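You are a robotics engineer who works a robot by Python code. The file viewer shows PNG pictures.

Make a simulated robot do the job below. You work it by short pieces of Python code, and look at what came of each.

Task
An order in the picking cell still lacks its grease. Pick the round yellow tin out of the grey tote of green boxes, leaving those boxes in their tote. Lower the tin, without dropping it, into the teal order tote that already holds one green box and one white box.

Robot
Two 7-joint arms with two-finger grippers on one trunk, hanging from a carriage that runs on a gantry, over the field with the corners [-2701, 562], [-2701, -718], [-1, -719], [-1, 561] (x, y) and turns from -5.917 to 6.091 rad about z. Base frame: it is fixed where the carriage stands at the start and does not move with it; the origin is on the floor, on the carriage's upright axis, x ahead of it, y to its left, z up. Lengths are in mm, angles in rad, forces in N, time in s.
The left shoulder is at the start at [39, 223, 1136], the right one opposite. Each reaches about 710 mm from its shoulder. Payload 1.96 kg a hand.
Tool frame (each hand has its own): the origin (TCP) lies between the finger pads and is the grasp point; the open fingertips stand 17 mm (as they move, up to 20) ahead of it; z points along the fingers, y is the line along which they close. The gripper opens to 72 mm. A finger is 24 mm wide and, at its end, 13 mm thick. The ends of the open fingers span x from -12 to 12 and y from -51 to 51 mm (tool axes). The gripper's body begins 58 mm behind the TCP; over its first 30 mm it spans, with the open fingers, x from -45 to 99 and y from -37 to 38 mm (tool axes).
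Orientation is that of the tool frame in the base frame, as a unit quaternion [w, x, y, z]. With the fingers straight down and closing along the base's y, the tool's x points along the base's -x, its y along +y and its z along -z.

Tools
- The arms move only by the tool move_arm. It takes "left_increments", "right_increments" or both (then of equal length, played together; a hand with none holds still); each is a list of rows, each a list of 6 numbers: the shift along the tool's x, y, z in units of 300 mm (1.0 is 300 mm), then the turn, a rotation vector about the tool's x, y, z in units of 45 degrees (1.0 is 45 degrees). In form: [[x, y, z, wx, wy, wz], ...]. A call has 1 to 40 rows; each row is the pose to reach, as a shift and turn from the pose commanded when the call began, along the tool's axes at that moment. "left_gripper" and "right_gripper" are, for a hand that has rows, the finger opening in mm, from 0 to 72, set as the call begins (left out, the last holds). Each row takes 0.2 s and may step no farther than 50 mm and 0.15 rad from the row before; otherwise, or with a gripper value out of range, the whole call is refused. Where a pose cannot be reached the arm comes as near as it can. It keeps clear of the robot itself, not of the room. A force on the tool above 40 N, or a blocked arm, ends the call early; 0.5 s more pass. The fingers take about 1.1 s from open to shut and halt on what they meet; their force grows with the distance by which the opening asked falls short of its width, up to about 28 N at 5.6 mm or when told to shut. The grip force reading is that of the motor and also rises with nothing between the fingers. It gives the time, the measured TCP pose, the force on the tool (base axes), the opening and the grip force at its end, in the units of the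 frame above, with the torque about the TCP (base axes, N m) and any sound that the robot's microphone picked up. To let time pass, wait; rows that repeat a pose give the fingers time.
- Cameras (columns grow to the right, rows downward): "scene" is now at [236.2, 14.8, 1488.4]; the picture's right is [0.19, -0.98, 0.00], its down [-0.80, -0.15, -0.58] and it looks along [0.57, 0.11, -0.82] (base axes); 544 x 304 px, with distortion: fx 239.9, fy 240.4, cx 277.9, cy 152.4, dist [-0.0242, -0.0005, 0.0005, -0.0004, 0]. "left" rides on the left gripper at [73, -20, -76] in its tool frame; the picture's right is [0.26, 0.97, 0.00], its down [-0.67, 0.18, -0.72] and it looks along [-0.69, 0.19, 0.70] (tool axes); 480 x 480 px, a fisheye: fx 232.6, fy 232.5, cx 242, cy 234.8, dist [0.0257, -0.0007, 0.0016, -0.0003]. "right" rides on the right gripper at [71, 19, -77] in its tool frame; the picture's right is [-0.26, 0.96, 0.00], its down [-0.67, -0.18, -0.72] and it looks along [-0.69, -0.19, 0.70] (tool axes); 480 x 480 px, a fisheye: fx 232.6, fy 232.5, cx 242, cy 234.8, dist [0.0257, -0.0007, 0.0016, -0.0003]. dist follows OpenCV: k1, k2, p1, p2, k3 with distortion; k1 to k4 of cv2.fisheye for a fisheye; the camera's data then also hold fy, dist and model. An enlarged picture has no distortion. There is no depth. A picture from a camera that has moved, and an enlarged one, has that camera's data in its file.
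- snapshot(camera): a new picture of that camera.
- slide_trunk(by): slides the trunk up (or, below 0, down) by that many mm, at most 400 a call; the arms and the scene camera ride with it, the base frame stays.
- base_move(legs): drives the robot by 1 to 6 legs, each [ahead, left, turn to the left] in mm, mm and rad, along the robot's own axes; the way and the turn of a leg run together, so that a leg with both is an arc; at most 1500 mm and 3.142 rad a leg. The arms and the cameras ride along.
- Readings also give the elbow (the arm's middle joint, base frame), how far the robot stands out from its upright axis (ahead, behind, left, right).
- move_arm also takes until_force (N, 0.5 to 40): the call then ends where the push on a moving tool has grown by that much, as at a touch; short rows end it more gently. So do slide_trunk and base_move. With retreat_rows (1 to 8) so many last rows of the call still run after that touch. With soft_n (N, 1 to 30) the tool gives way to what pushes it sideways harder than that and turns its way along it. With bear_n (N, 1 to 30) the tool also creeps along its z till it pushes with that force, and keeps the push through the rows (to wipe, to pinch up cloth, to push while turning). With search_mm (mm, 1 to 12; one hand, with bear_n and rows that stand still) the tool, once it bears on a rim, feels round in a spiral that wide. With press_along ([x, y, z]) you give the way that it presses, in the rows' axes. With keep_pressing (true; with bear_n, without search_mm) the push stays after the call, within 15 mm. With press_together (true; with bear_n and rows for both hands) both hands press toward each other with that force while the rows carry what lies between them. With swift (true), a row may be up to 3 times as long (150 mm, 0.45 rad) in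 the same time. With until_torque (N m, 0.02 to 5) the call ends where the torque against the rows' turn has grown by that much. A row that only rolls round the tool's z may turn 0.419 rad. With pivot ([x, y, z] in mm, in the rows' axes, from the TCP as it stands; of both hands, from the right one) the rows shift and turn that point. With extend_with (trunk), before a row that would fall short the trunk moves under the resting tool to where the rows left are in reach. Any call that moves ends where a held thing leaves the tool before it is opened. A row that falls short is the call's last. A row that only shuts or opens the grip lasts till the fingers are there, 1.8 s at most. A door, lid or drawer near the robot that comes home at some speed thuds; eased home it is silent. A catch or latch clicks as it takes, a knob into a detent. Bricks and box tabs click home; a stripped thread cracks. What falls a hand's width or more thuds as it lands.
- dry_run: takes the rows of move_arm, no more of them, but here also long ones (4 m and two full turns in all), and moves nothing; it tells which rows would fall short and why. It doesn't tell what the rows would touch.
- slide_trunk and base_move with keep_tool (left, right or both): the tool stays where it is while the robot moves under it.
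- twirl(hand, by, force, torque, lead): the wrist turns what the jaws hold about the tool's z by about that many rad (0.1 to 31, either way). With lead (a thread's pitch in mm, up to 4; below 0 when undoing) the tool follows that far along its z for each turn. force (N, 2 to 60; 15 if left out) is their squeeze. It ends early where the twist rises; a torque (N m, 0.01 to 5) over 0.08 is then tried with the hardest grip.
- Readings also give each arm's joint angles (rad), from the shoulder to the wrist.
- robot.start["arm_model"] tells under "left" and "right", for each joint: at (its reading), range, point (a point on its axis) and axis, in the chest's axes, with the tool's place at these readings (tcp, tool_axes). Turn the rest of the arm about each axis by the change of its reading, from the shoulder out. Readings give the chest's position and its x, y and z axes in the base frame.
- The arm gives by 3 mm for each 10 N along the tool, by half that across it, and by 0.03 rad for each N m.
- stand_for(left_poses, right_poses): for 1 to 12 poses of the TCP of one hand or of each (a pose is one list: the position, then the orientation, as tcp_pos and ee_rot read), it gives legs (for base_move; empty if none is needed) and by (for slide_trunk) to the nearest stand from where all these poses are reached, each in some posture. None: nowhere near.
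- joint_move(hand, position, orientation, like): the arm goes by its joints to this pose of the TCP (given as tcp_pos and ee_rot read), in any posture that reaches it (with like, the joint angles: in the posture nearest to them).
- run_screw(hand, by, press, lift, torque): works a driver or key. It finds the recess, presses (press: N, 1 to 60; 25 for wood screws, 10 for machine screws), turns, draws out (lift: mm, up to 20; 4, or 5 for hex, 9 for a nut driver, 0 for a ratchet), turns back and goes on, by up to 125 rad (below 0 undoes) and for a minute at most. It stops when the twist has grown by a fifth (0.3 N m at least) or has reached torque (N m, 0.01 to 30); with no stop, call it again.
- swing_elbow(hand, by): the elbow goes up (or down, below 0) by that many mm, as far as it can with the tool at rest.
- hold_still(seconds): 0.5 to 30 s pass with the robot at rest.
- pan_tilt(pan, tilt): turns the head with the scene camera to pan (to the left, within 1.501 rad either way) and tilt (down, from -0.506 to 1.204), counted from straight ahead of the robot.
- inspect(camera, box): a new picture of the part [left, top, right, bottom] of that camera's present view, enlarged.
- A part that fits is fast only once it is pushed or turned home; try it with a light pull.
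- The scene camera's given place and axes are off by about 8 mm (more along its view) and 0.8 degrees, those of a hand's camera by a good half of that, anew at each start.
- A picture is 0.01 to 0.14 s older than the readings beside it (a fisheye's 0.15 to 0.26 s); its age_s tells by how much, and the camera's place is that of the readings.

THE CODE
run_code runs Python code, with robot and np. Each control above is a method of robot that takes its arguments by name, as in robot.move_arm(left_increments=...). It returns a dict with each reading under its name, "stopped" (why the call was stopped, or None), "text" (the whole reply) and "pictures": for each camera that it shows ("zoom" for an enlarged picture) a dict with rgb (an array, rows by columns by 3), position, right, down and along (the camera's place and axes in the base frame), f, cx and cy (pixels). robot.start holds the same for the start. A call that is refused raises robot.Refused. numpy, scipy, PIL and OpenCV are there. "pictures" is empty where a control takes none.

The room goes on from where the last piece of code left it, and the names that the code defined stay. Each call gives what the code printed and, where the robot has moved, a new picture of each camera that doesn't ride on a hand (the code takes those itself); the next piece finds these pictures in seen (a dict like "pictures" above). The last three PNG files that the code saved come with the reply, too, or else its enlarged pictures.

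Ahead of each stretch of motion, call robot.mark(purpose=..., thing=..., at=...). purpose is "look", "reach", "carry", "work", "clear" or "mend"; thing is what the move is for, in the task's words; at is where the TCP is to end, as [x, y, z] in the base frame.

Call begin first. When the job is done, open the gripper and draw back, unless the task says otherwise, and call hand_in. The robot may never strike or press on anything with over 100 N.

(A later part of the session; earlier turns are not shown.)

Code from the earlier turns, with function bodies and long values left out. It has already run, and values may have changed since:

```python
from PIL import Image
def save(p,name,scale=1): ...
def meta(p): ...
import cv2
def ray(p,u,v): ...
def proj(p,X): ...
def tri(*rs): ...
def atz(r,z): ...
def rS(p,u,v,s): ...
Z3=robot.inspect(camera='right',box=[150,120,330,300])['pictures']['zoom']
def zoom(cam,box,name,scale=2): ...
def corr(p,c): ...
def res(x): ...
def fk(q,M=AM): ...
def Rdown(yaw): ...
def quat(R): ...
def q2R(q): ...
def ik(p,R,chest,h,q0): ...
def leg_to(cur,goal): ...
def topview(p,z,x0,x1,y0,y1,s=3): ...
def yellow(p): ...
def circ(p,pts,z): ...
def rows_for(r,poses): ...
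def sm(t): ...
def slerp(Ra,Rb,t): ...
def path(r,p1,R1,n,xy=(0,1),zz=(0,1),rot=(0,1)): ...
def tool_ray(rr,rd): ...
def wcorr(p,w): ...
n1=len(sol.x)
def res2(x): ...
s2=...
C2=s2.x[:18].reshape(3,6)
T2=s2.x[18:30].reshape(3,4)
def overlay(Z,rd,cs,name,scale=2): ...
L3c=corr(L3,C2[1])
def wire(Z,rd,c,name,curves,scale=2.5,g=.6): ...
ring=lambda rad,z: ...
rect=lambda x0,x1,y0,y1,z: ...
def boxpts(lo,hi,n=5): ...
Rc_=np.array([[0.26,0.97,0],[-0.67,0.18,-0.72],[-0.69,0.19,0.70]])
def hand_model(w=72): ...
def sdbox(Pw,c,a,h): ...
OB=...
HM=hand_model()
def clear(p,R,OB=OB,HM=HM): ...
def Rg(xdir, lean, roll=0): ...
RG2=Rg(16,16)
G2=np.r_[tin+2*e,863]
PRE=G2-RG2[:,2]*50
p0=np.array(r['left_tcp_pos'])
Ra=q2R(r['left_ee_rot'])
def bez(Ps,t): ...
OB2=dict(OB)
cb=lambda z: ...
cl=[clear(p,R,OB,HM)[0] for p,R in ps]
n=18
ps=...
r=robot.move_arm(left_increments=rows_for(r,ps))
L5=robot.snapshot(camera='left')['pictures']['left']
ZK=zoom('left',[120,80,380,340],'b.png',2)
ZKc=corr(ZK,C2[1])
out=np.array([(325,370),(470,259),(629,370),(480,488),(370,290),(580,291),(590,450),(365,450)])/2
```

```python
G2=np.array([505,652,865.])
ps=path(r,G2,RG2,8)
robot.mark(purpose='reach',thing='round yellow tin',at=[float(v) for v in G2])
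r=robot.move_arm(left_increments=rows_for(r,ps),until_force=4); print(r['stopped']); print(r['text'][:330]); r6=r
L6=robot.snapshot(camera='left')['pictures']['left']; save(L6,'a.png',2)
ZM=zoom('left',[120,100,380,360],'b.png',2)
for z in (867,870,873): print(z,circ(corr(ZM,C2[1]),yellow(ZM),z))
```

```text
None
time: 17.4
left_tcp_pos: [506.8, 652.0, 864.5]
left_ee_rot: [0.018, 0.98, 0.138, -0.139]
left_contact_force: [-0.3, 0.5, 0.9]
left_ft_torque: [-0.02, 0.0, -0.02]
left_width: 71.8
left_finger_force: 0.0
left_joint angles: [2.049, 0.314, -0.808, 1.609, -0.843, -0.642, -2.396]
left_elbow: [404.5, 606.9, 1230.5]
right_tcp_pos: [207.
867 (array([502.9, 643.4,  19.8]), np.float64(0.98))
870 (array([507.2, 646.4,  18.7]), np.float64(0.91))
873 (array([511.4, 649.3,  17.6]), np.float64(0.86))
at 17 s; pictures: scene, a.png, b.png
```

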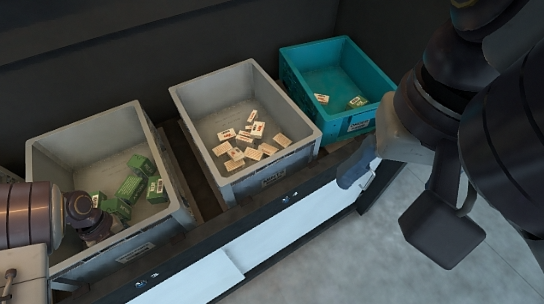

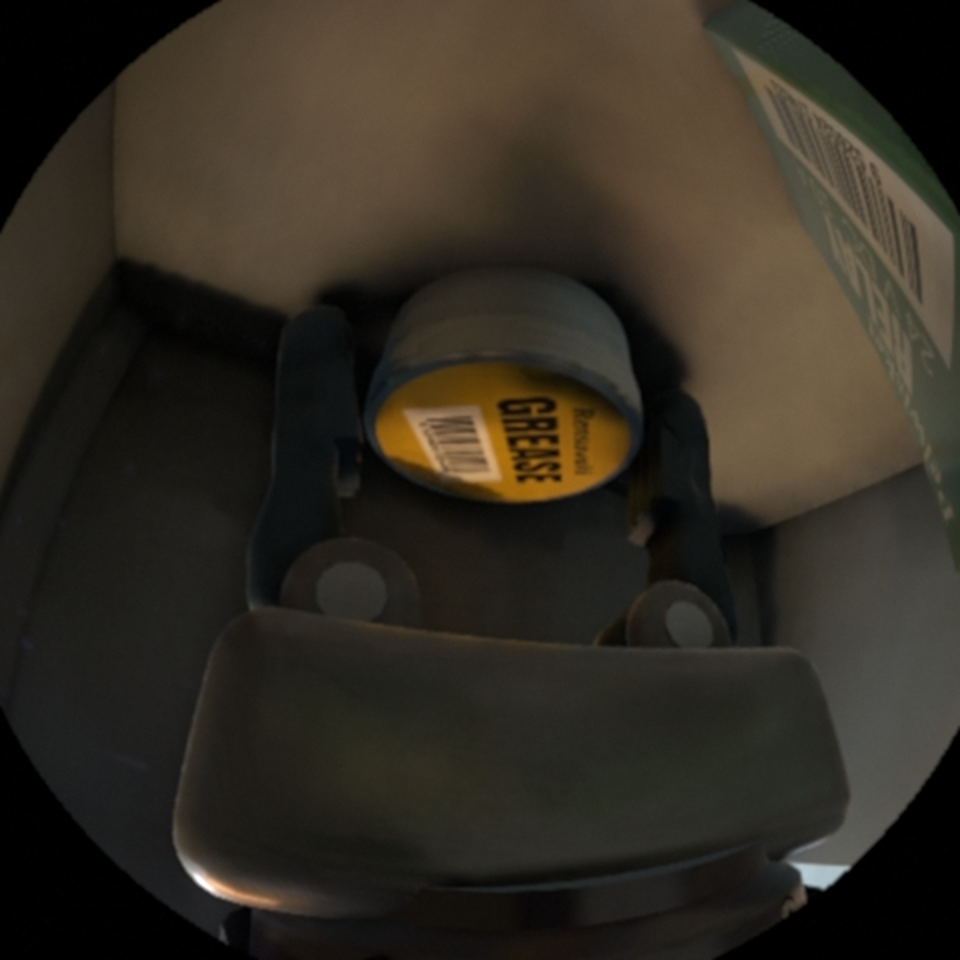

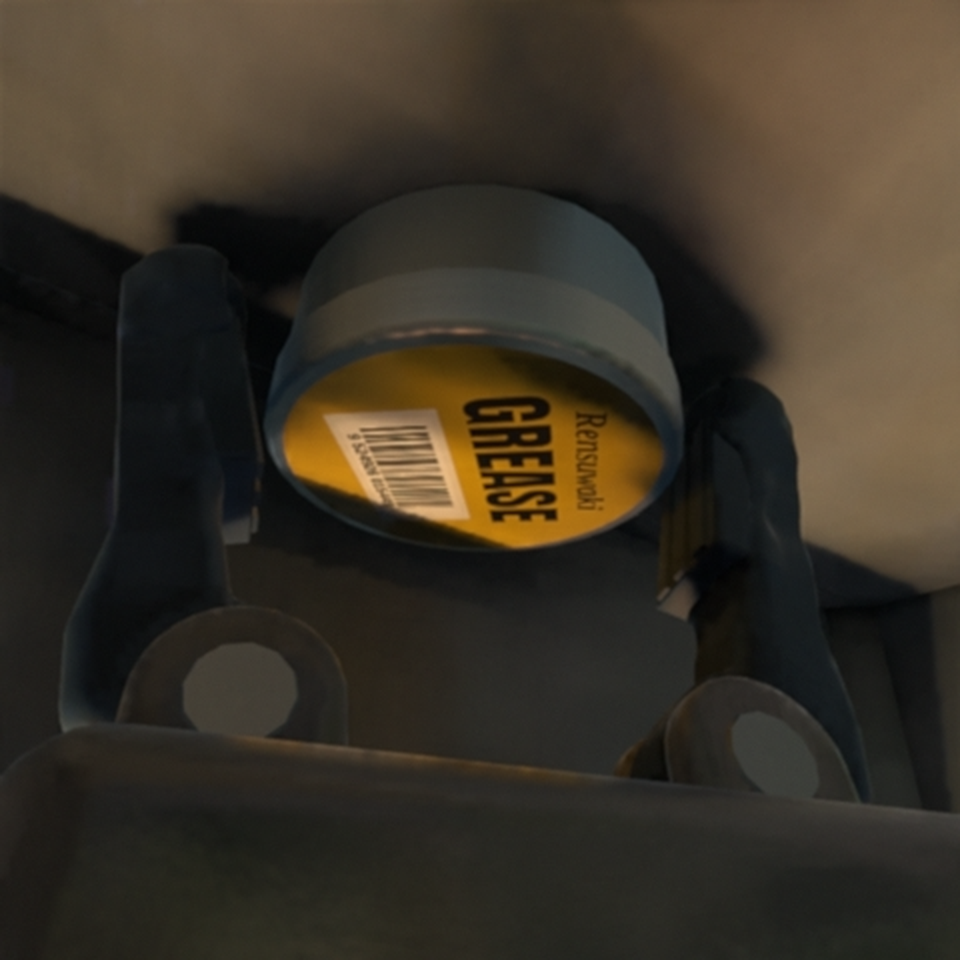

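```python
ZMc=corr(ZM,C2[1])
out=np.array([(264,430),(470,329),(683,455),(490,553),(340,355),(600,358),(620,523),(340,515)])/2
tt=[tri(rS(ZKc,*a,2),rS(ZMc,*b,2)) for a,b in (((370,343),(323,414)),((451,335),(436,409)),((474,450),(470,519)))]; print(tt)
for z in (865,867,869,871):
    c,_=circ(ZMc,out,z); loc=q2R(r['left_ee_rot']).T@(np.r_[c[:2],z]-r['left_tcp_pos']); print(z,c,loc.round(1))
c,_=circ(ZMc,out,868); loc=q2R(r['left_ee_rot']).T@(np.r_[c[:2],863]-r['left_tcp_pos']); print(loc)
if abs(loc[0])<6 and abs(loc[1])<4:
    robot.mark(purpose='reach',thing='round yellow tin',at=r['left_tcp_pos'])
    r=robot.move_arm(left_increments=[[0]*6],left_gripper=0); print(r['stopped']); print(r['text'][:330]); r7=r
    ZN=zoom('left',[120,100,380,360],'b.png',2)
```

```text
[(array([498.7, 674.2, 863.7]), [0.7, 0.7]), (array([508.6, 661. , 862.8]), [0.5, 0.5]), (array([483.6, 639.2, 863.5]), [0.4, 0.4])]
865 [500.6 650.   31.5] [-6.4  0.2  1.3]
867 [503.4 651.7  30.4] [-3.9 -0.7 -1.5]
869 [506.2 653.4  29.3] [-1.4 -1.5 -4.3]
871 [509.1 655.1  28.2] [ 1.1 -2.4 -7.1]
[-1.297 -1.027  1.94 ]
None
time: 18.4
left_tcp_pos: [506.7, 652.2, 864.2]
left_ee_rot: [0.018, 0.98, 0.138, -0.139]
left_contact_force: [-0.4, 1.3, 0.2]
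left_mean force: [-0.08, -0.03, 0.13]
left_ft_torque: [0.01, -0.01, -0.04]
left_width: 63.8
left_finger_force: 27.2
left_joint angles: [2.049, 0.312, -0.808, 1.613, -0.843, -0.639, -2.396]
left_elbow: [40
at 18 s; pictures: scene, b.png
```

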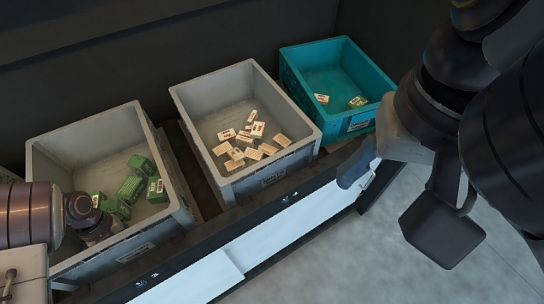

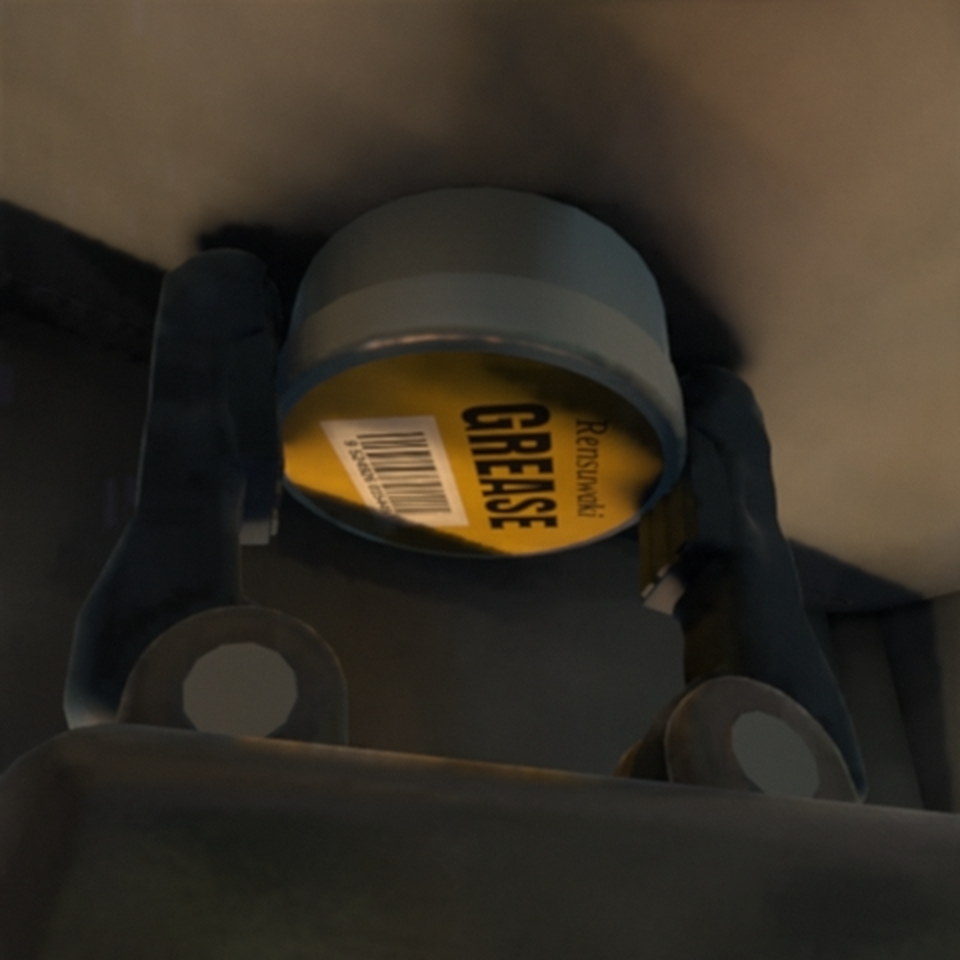

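```python
print(s2.x[34:n1].reshape(-1,3)[8:].round())
Z3c=corr(Z3,C2[2])
for z in (820,830,840): print(z,'floor corners',[atz(ray(Z3c,*uv),z)[:2] for uv in ((170,333),(353,328))])
print('inner rim',[atz(ray(Z3c,*uv),969)[:2] for uv in ((77,145),(409,127),(365,403),(158,410))])
gb=np.array([atz(ray(Z3c,*uv),868) for uv in ((236,187),(176,210),(154,177),(216,151))]); wb=np.array([atz(ray(Z3c,*uv),848) for uv in ((306,255),(324,235),(283,212),(264,235))]); print(gb,wb)
tc=T2[2,:2];ta=T2[2,3];ex=np.array([np.cos(ta),np.sin(ta)]);ey=np.array([-np.sin(ta),np.cos(ta)])
ang=lambda a,b:np.arctan2(*(b-a)[1::-1])
OT={'near':(list(tc-187*ex)+[895],ta,[14,149,74]),'left':(list(tc+139*ey)+[895],ta,[200,10,74]),'right':(list(tc-139*ey)+[895],ta,[200,10,74]),
 'green':(list(gb.mean(0)[:2])+[850],ang(gb[0],gb[1]),[36,24,22]),'white':(list(wb.mean(0)[:2])+[840],ang(wb[1],wb[2]),[30,20,12]),'mint':([649,232,915],0,[200,150,85])}
for tgt in ([592,-92],[590,-100]):
  for xd in (0,-10,-20):
    R=Rg(xd,16);p=np.r_[tgt,852.]
    tinpts={'tin':(np.array(ring(31,0))+[0,0,-15])@R}
    print(tgt,xd,clear(p,R,OT,{**HM,**tinpts})[:4])
    for by in (-200,-130):
        q,er,pts=ik(p,R,np.array([-9,by,1136.]),-0.7366,np.array(r['left_joint angles'])); print('    ',by,q,round(er,1),pts[3].round())
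im,f=topview(Z3c,845,450,880,-340,30,2); cv2.circle(im,f((592,-95)),61,(255,255,0),1); Image.fromarray(im).save('a.png')
```

```text
[[ 710. -103.  858.]
 [ 689.  -78.  853.]
 [ 581. -152.  887.]
 [ 593. -220.  884.]
 [ 556. -232.  873.]
 [ 554. -166.  854.]
 [ 667. -144.  858.]]
820 floor corners [array([ 833.7, -326.2]), array([892.2, -66. ])]
830 floor corners [array([ 823.7, -321.3]), array([881.1, -66. ])]
840 floor corners [array([ 813.7, -316.4]), array([870. , -65.9])]
inner rim [array([ 462.9, -245.1]), array([515.2,   4.8]), array([865.4, -67.9]), array([ 814.3, -318.3])]
[[ 592.5 -155.4  868. ]
 [ 603.1 -225.8  868. ]
 [ 559.1 -233.4  868. ]
 [ 547.9 -163.1  868. ]] [[ 717.5 -103.9  848. ]
 [ 693.4  -78.   848. ]
 [ 649.5 -117.1  848. ]
 [ 675.2 -145.5  848. ]]
[592, -92] 0 [(13.1, 'fing', 'green'), (16.8, 'cam', 'left'), (27.0, 'wrist', 'left'), (28.7, 'fing', 'left')]
     -200 [ 1.849  0.578 -0.529  0.959 -0.76  -1.029 -2.515] 0.0 [ 429.  -88. 1171.]
     -130 [ 1.809  0.49  -0.372  0.889 -0.674 -1.091 -2.423] 0.0 [ 425.  -46. 1164.]
[592, -92] -10 [(12.3, 'fing', 'green'), (28.9, 'fing', 'left'), (30.4, 'tin', 'white'), (32.4, 'tin', 'green')]
     -200 [ 1.826  0.542 -0.573  0.942 -0.803 -1.022 -2.632] 0.0 [ 428.  -97. 1168.]
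     -130 [ 1.79   0.461 -0.405  0.864 -0.706 -1.104 -2.547] 0.0 [ 424.  -52. 1161.]
[592, -92] -20 [(14.8, 'fing', 'green'), (27.2, 'fing', 'left'), (30.4, 'tin', 'white'), (32.4, 'tin', 'green')]
     -200 [ 1.805  0.499 -0.632  0.935 -0.854 -0.997 -2.747] 0.0 [ 427. -107. 1166.]
     -130 [ 1.775  0.426 -0.452  0.848 -0.747 -1.1   -2.666] 0.0 [ 422.  -60. 1159.]
[590, -100] 0 [(5.1, 'fing', 'green'), (24.5, 'tin', 'green'), (25.1, 'cam', 'left'), (29.5, 'tin', 'white')]
     -200 [ 1.851  0.558 -0.529  0.971 -0.764 -1.019 -2.498] 0.0 [ 428.  -93. 1172.]
     -130 [ 1.808  0.474 -0.365  0.892 -0.673 -1.089 -2.407] 0.0 [ 424.  -50. 1164.]
[590, -100] -10 [(4.7, 'fing', 'green'), (24.5, 'tin', 'green'), (29.5, 'tin', 'white'), (37.1, 'fing', 'left')]
     -200 [ 1.828  0.521 -0.573  0.954 -0.807 -1.014 -2.615] 0.0 [ 427. -102. 1169.]
     -130 [ 1.79   0.446 -0.396  0.866 -0.703 -1.103 -2.533] 0.0 [ 423.  -57. 1161.]
[590, -100] -20 [(7.2, 'fing', 'green'), (24.5, 'tin', 'green'), (29.5, 'tin', 'white'), (34.9, 'body', 'green')]
     -200 [ 1.807  0.479 -0.63   0.945 -0.857 -0.991 -2.731] 0.0 [ 426. -112. 1167.]
     -130 [ 1.774  0.412 -0.442  0.848 -0.743 -1.101 -2.652] 0.0 [ 421.  -64. 1159.]
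at 18 s; pictures: a.png
```

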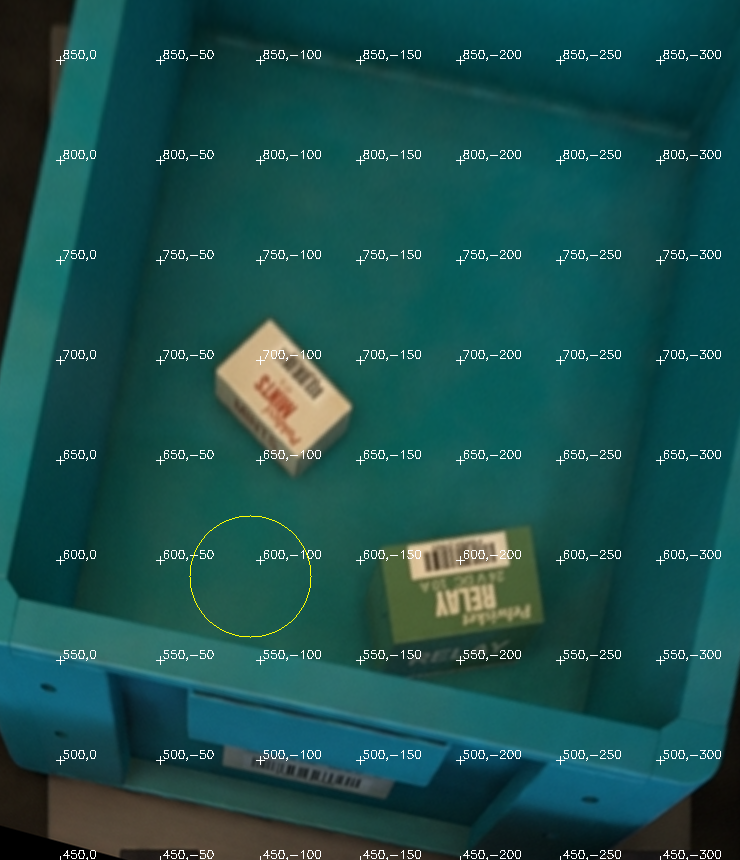

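```python
RP=Rg(-18,16)
robot.mark(purpose='carry',thing='round yellow tin',at=[582,-80,866])
p0=np.array(r['left_tcp_pos'])
r=robot.move_arm(left_increments=rows_for(r,path(r,p0+[7,0,28],RG2,4))); print(r['stopped']); print(r['text'][:260])
if r['stopped'] is None and abs(r['left_width']-63.8)<0.8:
    p0=np.array(r['left_tcp_pos']);Ra=q2R(r['left_ee_rot']);n=12
    ps=[(bez([p0,p0+[15,0,80],[578,625,1075]],sm(i/n)),slerp(Ra,RP,sm((i/n-.15)/.85))) for i in range(1,n+1)]
    print(min(clear(p,R,OB,{**HM,'tin':(np.array(ring(31,0))+[0,0,-26])@R})[0] for p,R in ps))
    r=robot.move_arm(left_increments=rows_for(r,ps)); print(r['stopped']); print(r['text'])
ZO=zoom('left',[120,100,380,360],'b.png',2)
ZP=zoom('scene',[20,125,230,285],'a.png',2)
```

```text
None
time: 19.8
left_tcp_pos: [512.5, 652.9, 891.2]
left_ee_rot: [0.02, 0.981, 0.137, -0.135]
left_contact_force: [-0.2, 0.8, -0.8]
left_ft_torque: [-0.02, -0.04, -0.01]
left_width: 63.8
left_finger_force: 27.2
left_joint angles: [2.126, 0.3, -0.848, 1.616, -0.867,
(17.2, 'tin', 'near')
None
time: 22.7
left_tcp_pos: [579.5, 623.3, 1075.6]
left_ee_rot: [-0.021, 0.978, -0.153, -0.139]
left_contact_force: [0.3, 0.1, -0.3]
left_ft_torque: [-0.03, 0.03, 0.0]
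left_width: 63.8
left_finger_force: 27.0
left_joint angles: [2.396, 0.473, -0.576, 0.99, -0.984, -1.564, -2.466]
left_elbow: [382.7, 668.8, 1287.1]
right_tcp_pos: [207.5, 246.7, 1288.1]
right_ee_rot: [0.0, 0.36, 0.933, 0.0]
right_contact_force: [0.5, -0.5, 0.4]
right_ft_torque: [-0.02, 0.01, 0.03]
right_width: 72.1
right_finger_force: 0.1
right_joint angles: [2.927, -0.19, 0.396, 1.096, 0.417, -1.791, 0.021]
right_elbow: [-29.6, 341.3, 1379.2]
left joints allow a turn about the tool's z of: [1.047, -6.283]
trunk travel left (down, up): [-459.0, 381.0]
robot x, y, heading: [-9.2, 546.2, -0.734]
stands out: [485.0, 94.0, 537.0, 282.0]
chest position: [-8.7, 544.8, 1136.2]
chest axes: [[0.7407, -0.6718, 0.0], [0.6718, 0.7407, -0.0001], [0.0001, 0.0, 1.0]]
head pan, tilt: [0.19, 0.953]
at 23 s; pictures: scene, b.png, a.png
```

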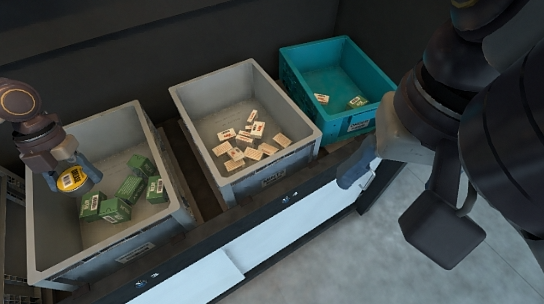

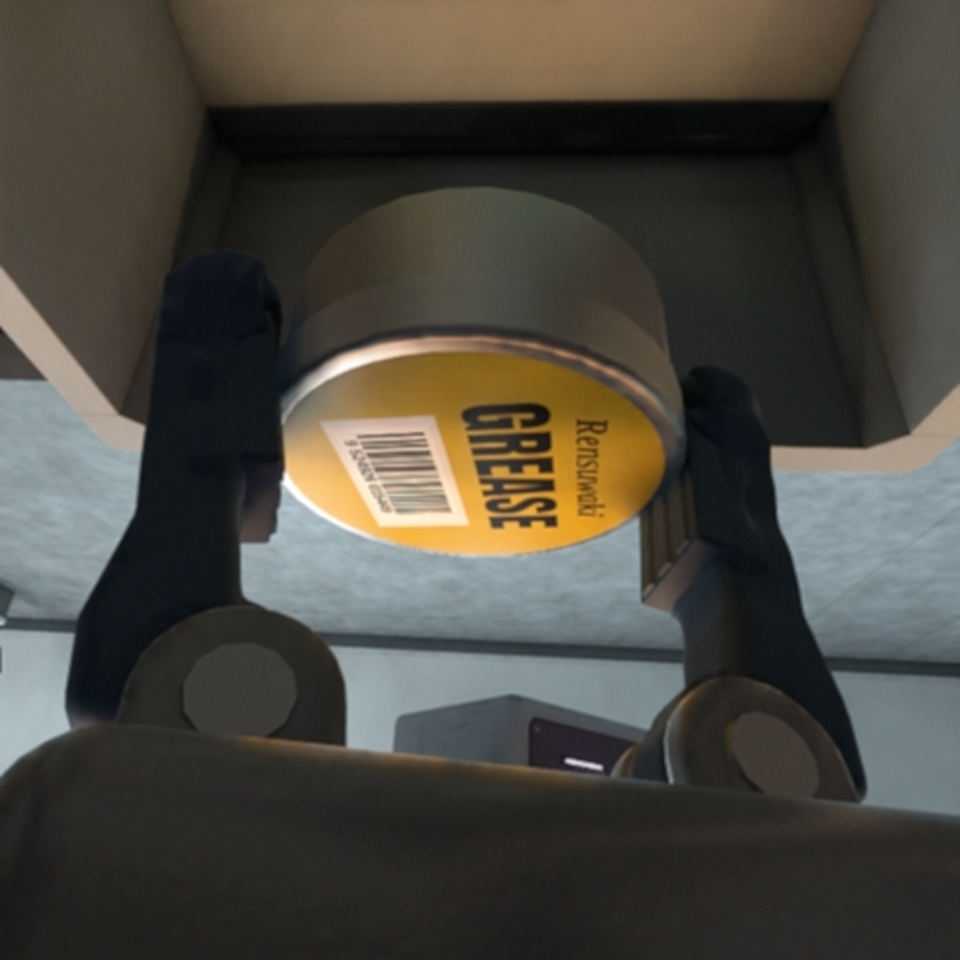

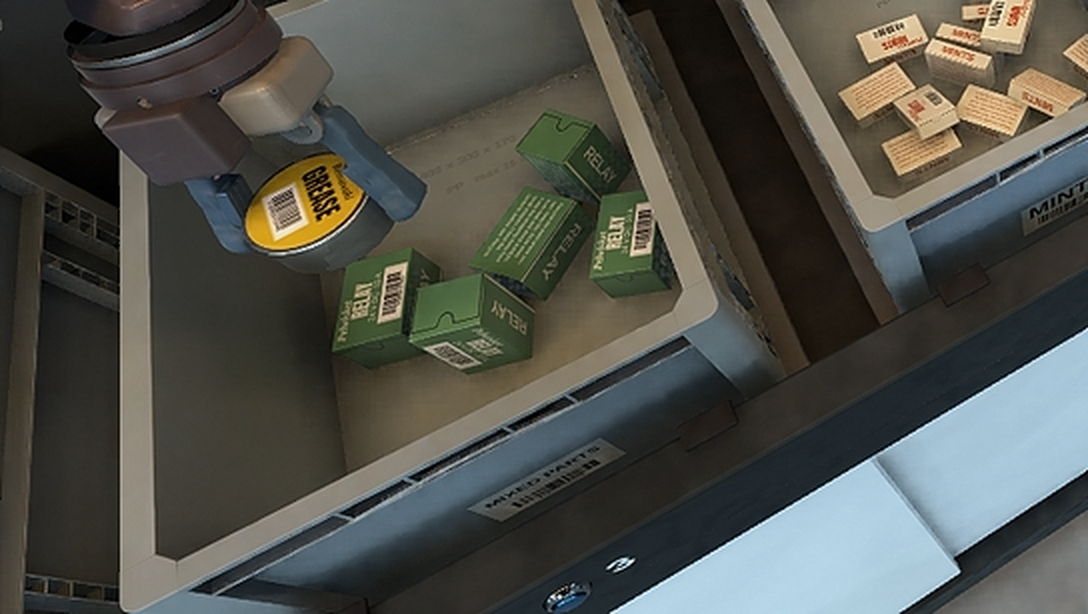

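```python
robot.mark(purpose='carry',thing='round yellow tin',at=[582,-80,866])
leg=leg_to(r['robot x, y, heading'],[-11,-160,r['robot x, y, heading'][2]]); print(leg)
r=robot.base_move(legs=[leg]); print(r['stopped']); print(r['text']); r8=r
L8=robot.snapshot(camera='left')['pictures']['left']; save(L8,'a.png',2)
S8=robot.snapshot(camera='scene')['pictures']['scene']
u,v=proj(corr(S8,C2[0]),[620,-130,930]); print(u,v)
ZQ=zoom('scene',[max(0,int(u-115)),int(v-85),max(0,int(u-115))+230,int(v+85)],'b.png',2.5)
im,f=topview(corr(L8,C2[1]),843,450,760,-290,30,3); cv2.circle(im,f((582,-80)),92,(255,255,0),1); Image.fromarray((255*(im/255.)**.7).astype('u1')).save('c.png')
```

```text
[471.7080299912879, -525.5599056641767, 0.0]
None
time: 26.6
left_tcp_pos: [574.6, -81.7, 1075.9]
left_ee_rot: [-0.02, 0.977, -0.158, -0.138]
left_contact_force: [-0.4, 0.6, -0.6]
left_ft_torque: [0.0, 0.02, 0.01]
left_width: 63.8
left_finger_force: 26.7
left_joint angles: [2.396, 0.475, -0.576, 0.99, -0.984, -1.564, -2.468]
left_elbow: [382.1, -34.4, 1287.4]
right_tcp_pos: [198.3, -455.2, 1289.5]
right_ee_rot: [0.0, 0.365, 0.931, 0.0]
right_contact_force: [0.4, 0.5, 0.2]
right_ft_torque: [-0.02, -0.01, -0.02]
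right_width: 72.1
right_finger_force: 0.1
right_joint angles: [2.927, -0.19, 0.396, 1.096, 0.417, -1.791, 0.021]
right_elbow: [-39.0, -355.0, 1380.5]
trunk travel left (down, up): [-459.0, 381.0]
robot x, y, heading: [-19.7, -153.8, -0.746]
stands out: [485.0, 94.0, 537.0, 282.0]
chest position: [-14.3, -154.5, 1136.5]
chest axes: [[0.7339, -0.6792, 0.0], [0.6792, 0.7339, 0.0001], [-0.0001, -0.0001, 1.0]]
head pan, tilt: [0.19, 0.953]
130.5089167032722 182.42228833872585
at 27 s; pictures: scene, a.png, b.png, c.png
```

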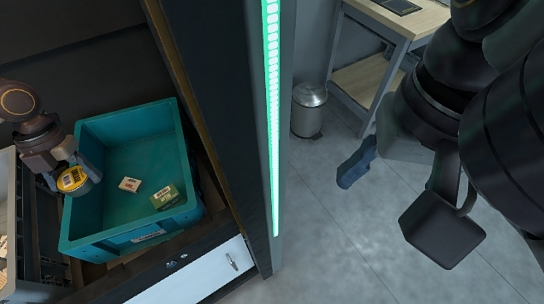

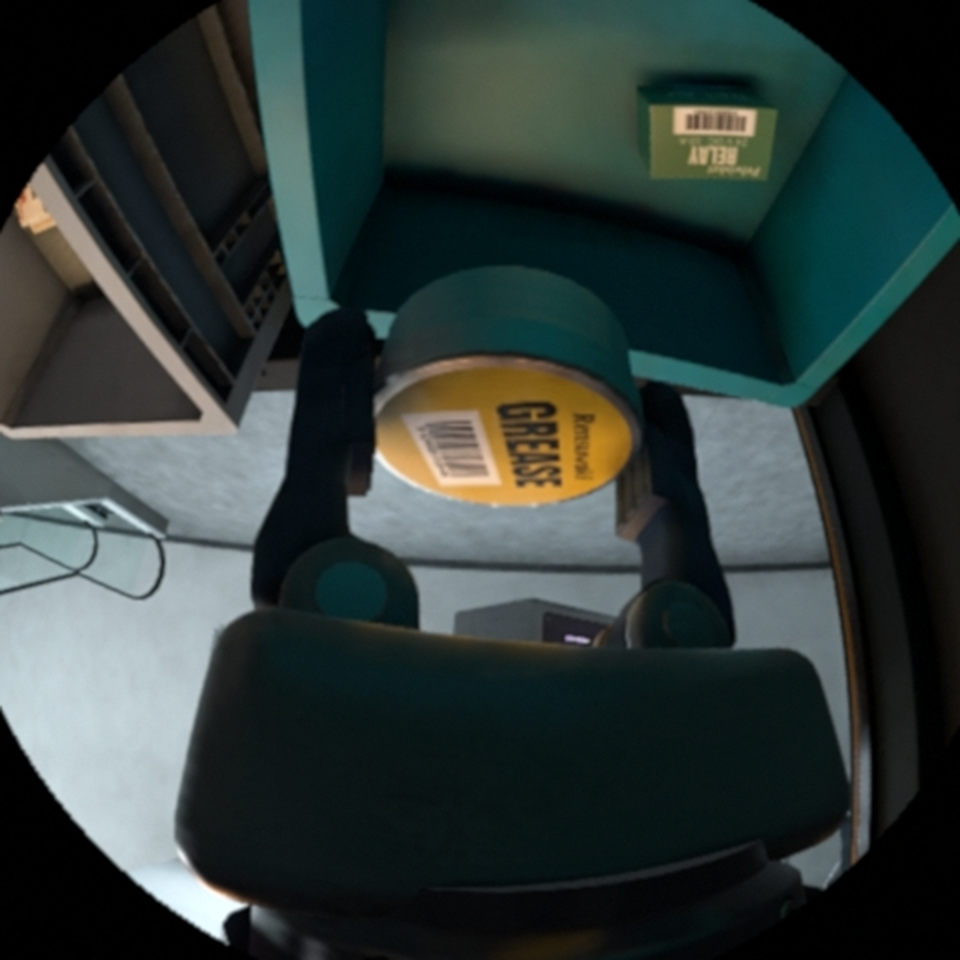

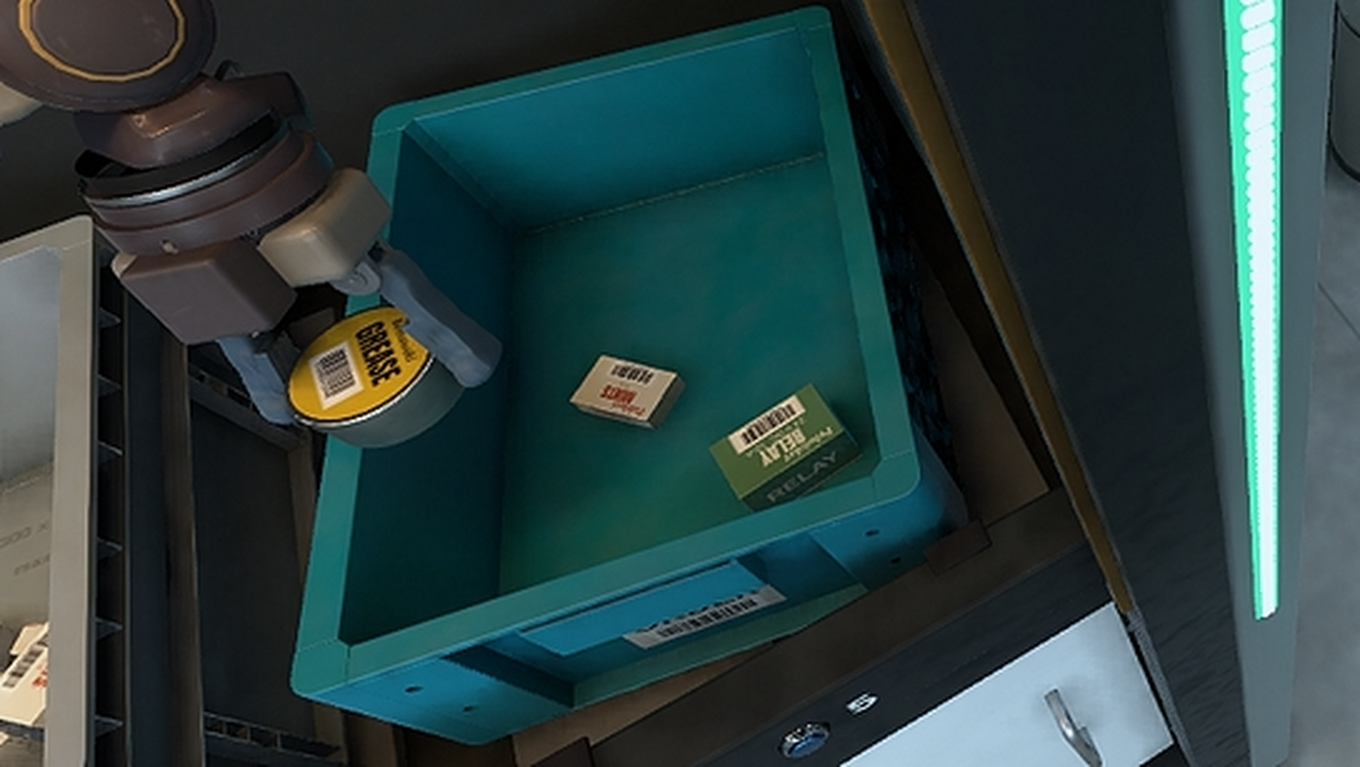

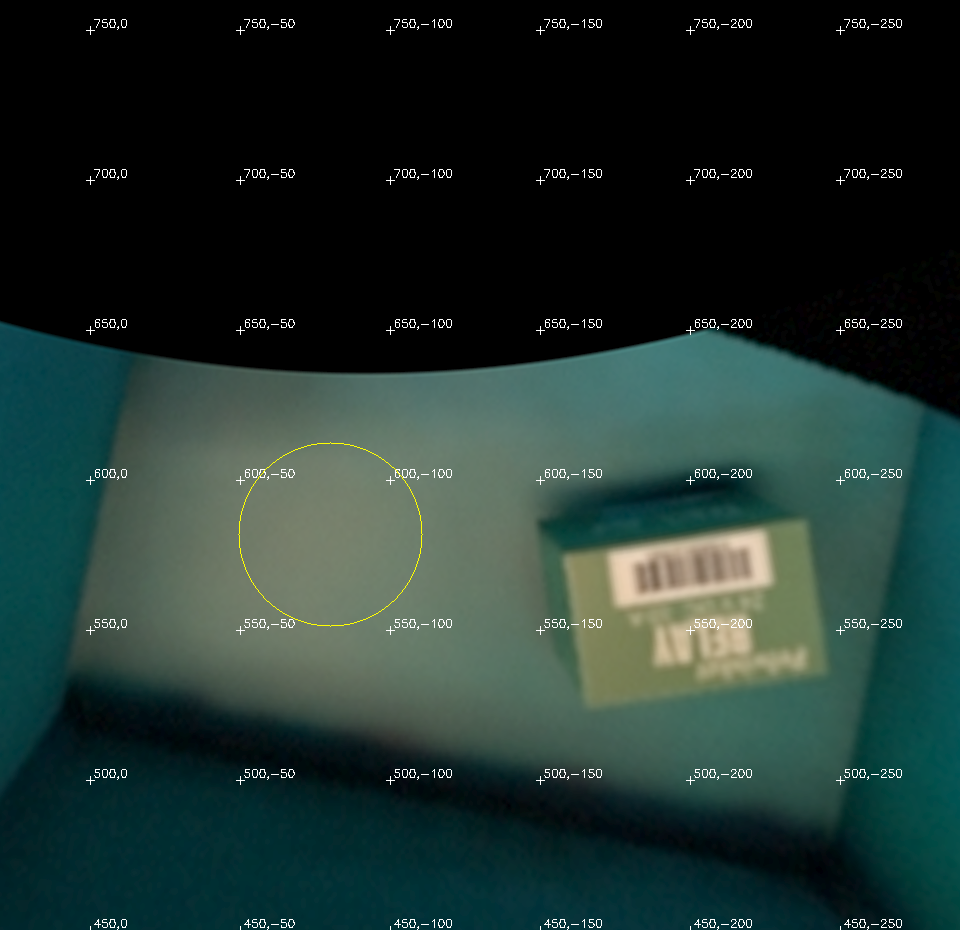

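```python
L8c=corr(L8,C2[1]);ZQc=corr(ZQ,C2[0])
gb=[tri(rS(L8c,*a,2),rS(ZQc,*b,2.5)) for a,b in (((650,105),(709,446)),((778,109),(812,385)),((766,179),(845,430)),((650,177),(741,498)))]; print(gb)
print('rim',tri(rS(L8c,333,303,2),rS(ZQc,340,641,2.5)),tri(rS(L8c,793,381,2),rS(ZQc,877,469,2.5)))
gb=np.array([g[0] for g in gb]); wb=np.array([atz(rS(ZQc,*uv,2.5),858) for uv in ((678,374),(602,354),(570,400),(648,421))]); print(wb)
OT['green']=(list(gb.mean(0)[:2])+[860],ang(gb[0],gb[1]),[35,23,21]); OT['white']=(list(wb.mean(0)[:2])+[850],ang(wb[0],wb[1]),[30,20,10])
PL=np.array([583,-80,865.])
print(clear(PL,RP,OT,{**HM,'tin':(np.array(ring(31,0))+[0,0,-15])@RP})[:5])
q,er,pts=ik(PL,RP,np.array(r['chest position']),-0.7467,np.array(r['left_joint angles'])); c,a,h=OT['near']
print(q,er,pts[3],'forearm axis to rim',sdbox(np.linspace(pts[3],pts[5],30),np.array(c),a,np.array(h)).min())
print(robot.dry_run(left_increments=rows_for(r,path(r,PL-[0,0,20],RP,10)))['text'])
```

```text
[(array([ 586.1, -148.6,  880.9]), [0.3, 0.3]), (array([ 595.7, -218.1,  879.6]), [1.8, 1.8]), (array([ 551.9, -224.7,  879.8]), [0.6, 0.6]), (array([ 541.9, -155.1,  879.3]), [0.1, 0.1])]
rim (array([519.3,   9.6, 966.3]), [0.1, 0.1]) (array([ 467.7, -243.6,  964.8]), [2.3, 2.3])
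[[ 666.6 -139.3  858. ]
 [ 710.5  -99.   858. ]
 [ 685.3  -72.9  858. ]
 [ 641.5 -113.4  858. ]]
[(17.6, 'fing', 'left'), (19.8, 'fing', 'green'), (31.8, 'body', 'left'), (33.6, 'flange', 'left'), (34.5, 'tin', 'white')]
[ 1.846  0.447 -0.617  0.966 -0.867 -1.012 -2.649] 0.004979148133984003 [ 418.203  -78.334 1176.613] forearm axis to rim 122.06864186237216
every row is in reach
at 27 s; pictures: scene
```

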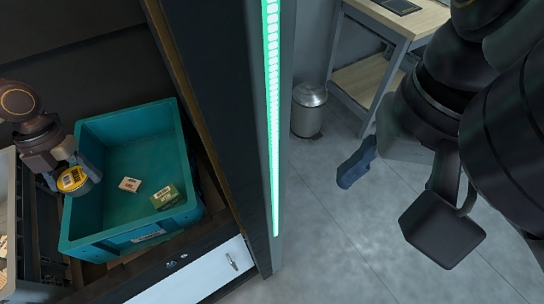

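```python
robot.mark(purpose='carry',thing='round yellow tin',at=[583,-81,864])
r=robot.move_arm(left_increments=rows_for(r,path(r,[583,-81,880],RP,11,xy=(0,.6)))); print(r['stopped'],r['text'][:230])
if r['stopped'] is None and abs(r['left_width']-63.8)<1:
    p0=np.array(r['left_tcp_pos']);Ra=q2R(r['left_ee_rot'])
    r=robot.move_arm(left_increments=rows_for(r,[(p0-[0,0,2*i],Ra) for i in range(1,16)]),until_force=2.5); print(r['stopped'],r['text'][:420])
r9=r
ZR=zoom('left',[120,100,380,360],'a.png',2)
ZT=zoom('scene',[40,140,210,270],'b.png',2)
```

```text
None time: 29.4
left_tcp_pos: [583.2, -81.5, 880.7]
left_ee_rot: [-0.025, 0.978, -0.153, -0.138]
left_contact_force: [-0.3, 0.4, -0.1]
left_ft_torque: [-0.01, -0.02, -0.01]
left_width: 63.8
left_finger_force: 26.6
left_joint angles: [1
stopped in row 10 (left hand): the force on the tool changed by as much as was asked; the commanded pose now lies on the row's line, as far along as the tool got time: 31.9
left_tcp_pos: [584.0, -81.0, 865.6]
left_ee_rot: [-0.024, 0.978, -0.153, -0.138]
left_contact_force: [0.3, 0.6, -0.1]
left_ft_torque: [0.02, -0.01, 0.03]
left_width: 63.8
left_finger_force: 26.9
left_joint angles: [1.805, 0.456, -0.644, 0.895, -0.976, -1.009, -2.548]
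left_elbow: [420.8, -77.4, 1166.6]
right_tcp_pos: [198.3, -455.6, 1289.6]
right_ee_rot: [0.0, 0.365, 0.931, 0.0]
right_contact_force: [-0.7,
at 32 s; pictures: scene, a.png, b.png
```

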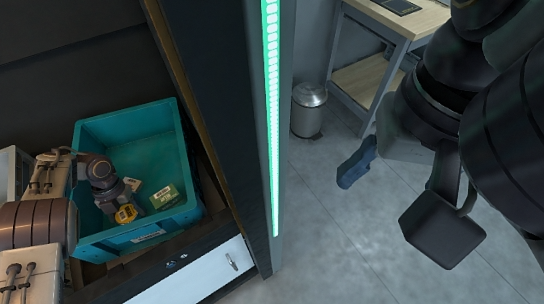

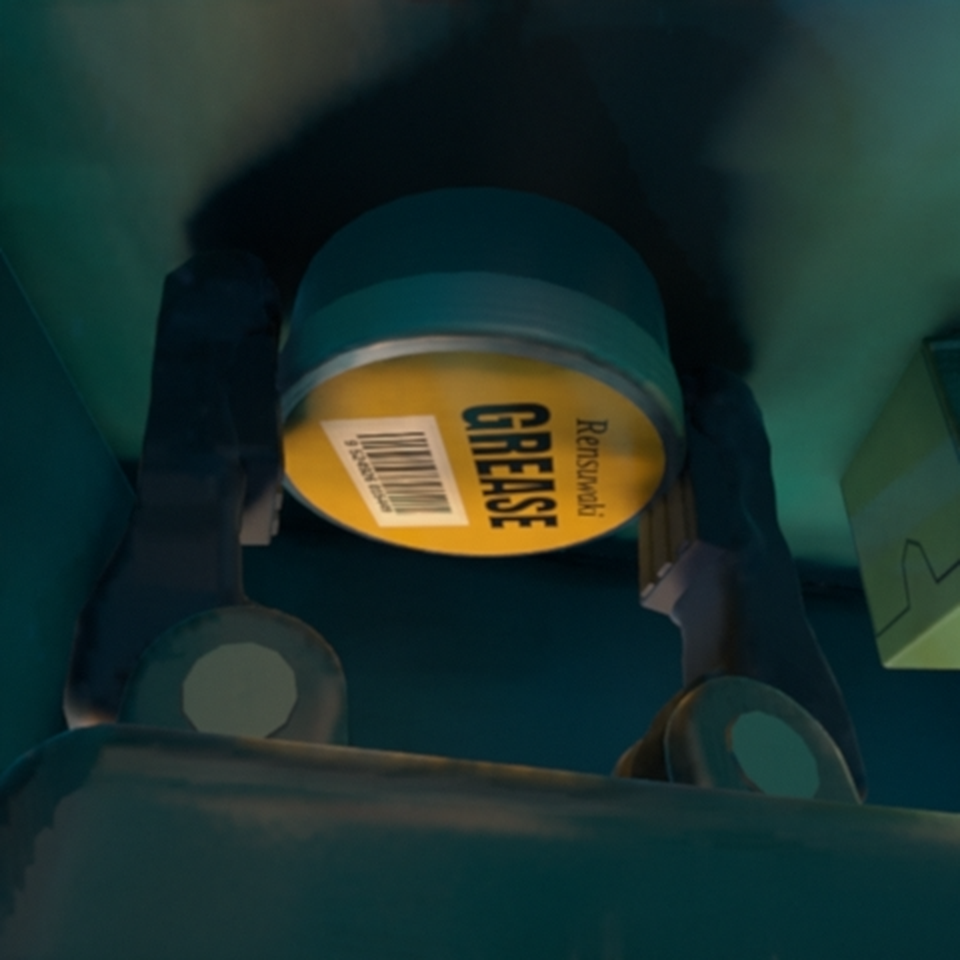

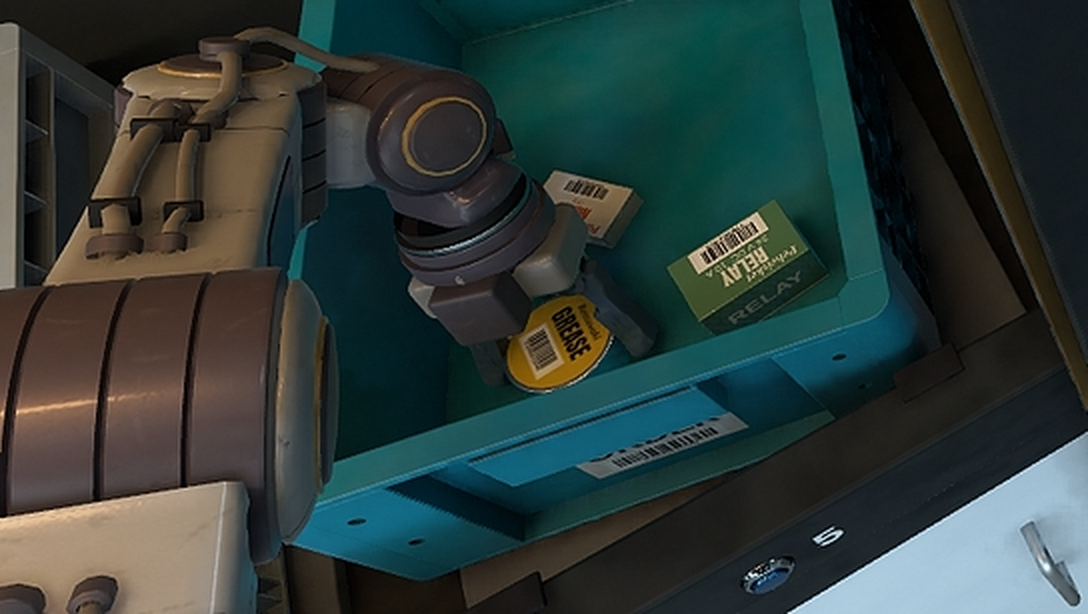

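```python
END=[520,-75,1120]
robot.mark(purpose='clear',thing='round yellow tin',at=END)
r=robot.move_arm(left_increments=[[0]*6],left_gripper=72); print(r['stopped'],r['text'][:260], [l for l in r['text'].split('\n') if 'sound' in l.lower() or 'heard' in l.lower()])
if r['left_width']>70.5:
    p0=np.array(r['left_tcp_pos']);Ra=q2R(r['left_ee_rot']);n=12
    r=robot.move_arm(left_increments=rows_for(r,[(bez([p0,p0+[0,0,90],p0+[0,0,190],END],sm(i/n)),Ra) for i in range(1,n+1)])); print(r['stopped'],r['text'])
ZU=zoom('scene',[30,90,250,275],'a.png',2.5)
L9=robot.snapshot(camera='left')['pictures']['left']; save(L9,'b.png',2)
```

```text
None time: 32.7
left_tcp_pos: [584.0, -80.2, 864.0]
left_ee_rot: [-0.024, 0.978, -0.152, -0.138]
left_contact_force: [-0.1, -0.8, -0.1]
left_mean force: [-0.14, 0.09, 0.2]
left_ft_torque: [0.01, 0.0, 0.02]
left_width: 72.3
left_finger_force: 0.0
left_joint angles:  []
None time: 35.6
left_tcp_pos: [517.8, -74.9, 1122.0]
left_ee_rot: [-0.024, 0.978, -0.152, -0.138]
left_contact_force: [-0.6, 0.5, -0.4]
left_ft_torque: [0.02, -0.01, -0.03]
left_width: 72.3
left_finger_force: 0.0
left_joint angles: [2.608, 0.298, -0.775, 1.272, -1.23, -1.501, -2.311]
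left_elbow: [333.9, -45.4, 1336.3]
right_tcp_pos: [198.2, -455.6, 1289.6]
right_ee_rot: [0.0, 0.365, 0.931, 0.0]
right_contact_force: [-0.9, -0.7, 0.2]
right_ft_torque: [0.01, 0.02, 0.0]
right_width: 72.1
right_finger_force: 0.0
right_joint angles: [2.927, -0.19, 0.396, 1.096, 0.417, -1.791, 0.021]
right_elbow: [-39.0, -355.0, 1380.5]
left joints allow a turn about the tool's z of: [0.873, -6.283]
trunk travel left (down, up): [-459.0, 381.0]
robot x, y, heading: [-19.6, -154.1, -0.746]
stands out: [438.0, 94.0, 515.0, 282.0]
chest position: [-14.3, -154.9, 1136.5]
chest axes: [[0.7339, -0.6792, 0.0], [0.6792, 0.7339, 0.0], [0.0, 0.0, 1.0]]
head pan, tilt: [0.19, 0.953]
at 36 s; pictures: scene, a.png, b.png
```

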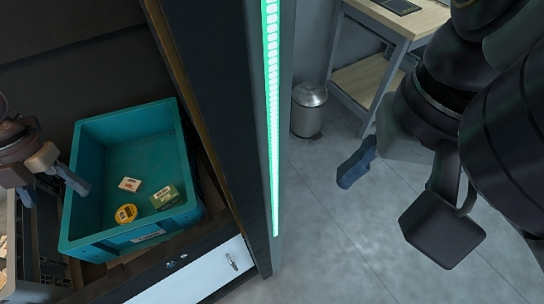

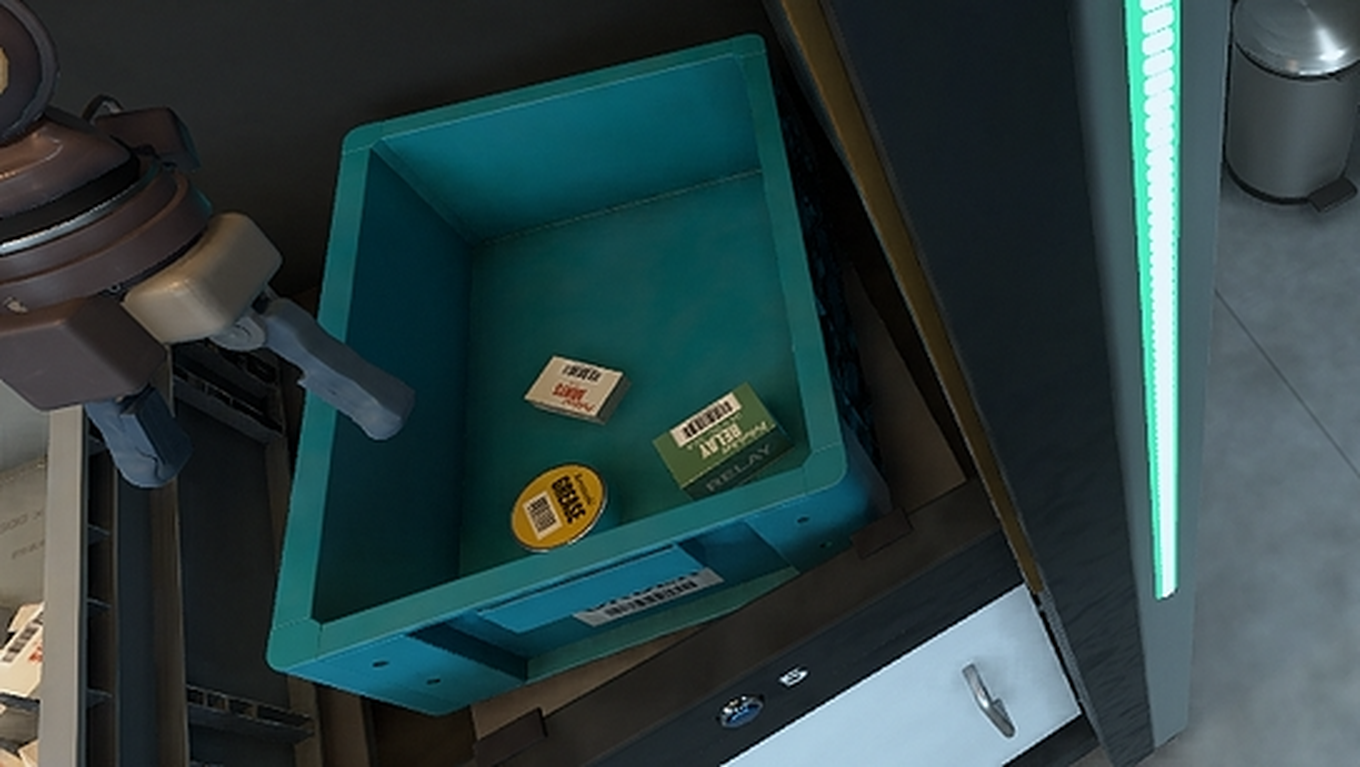

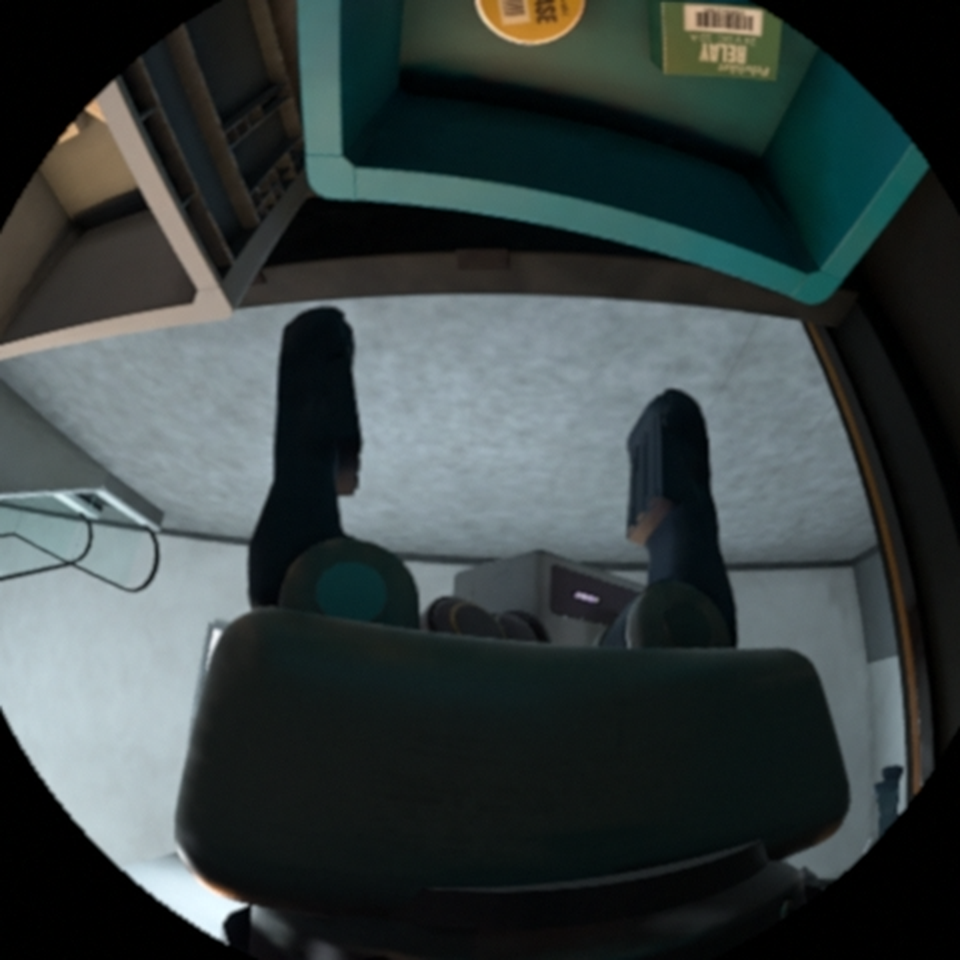

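Request:
hand_in()

```text
Handed in.
```

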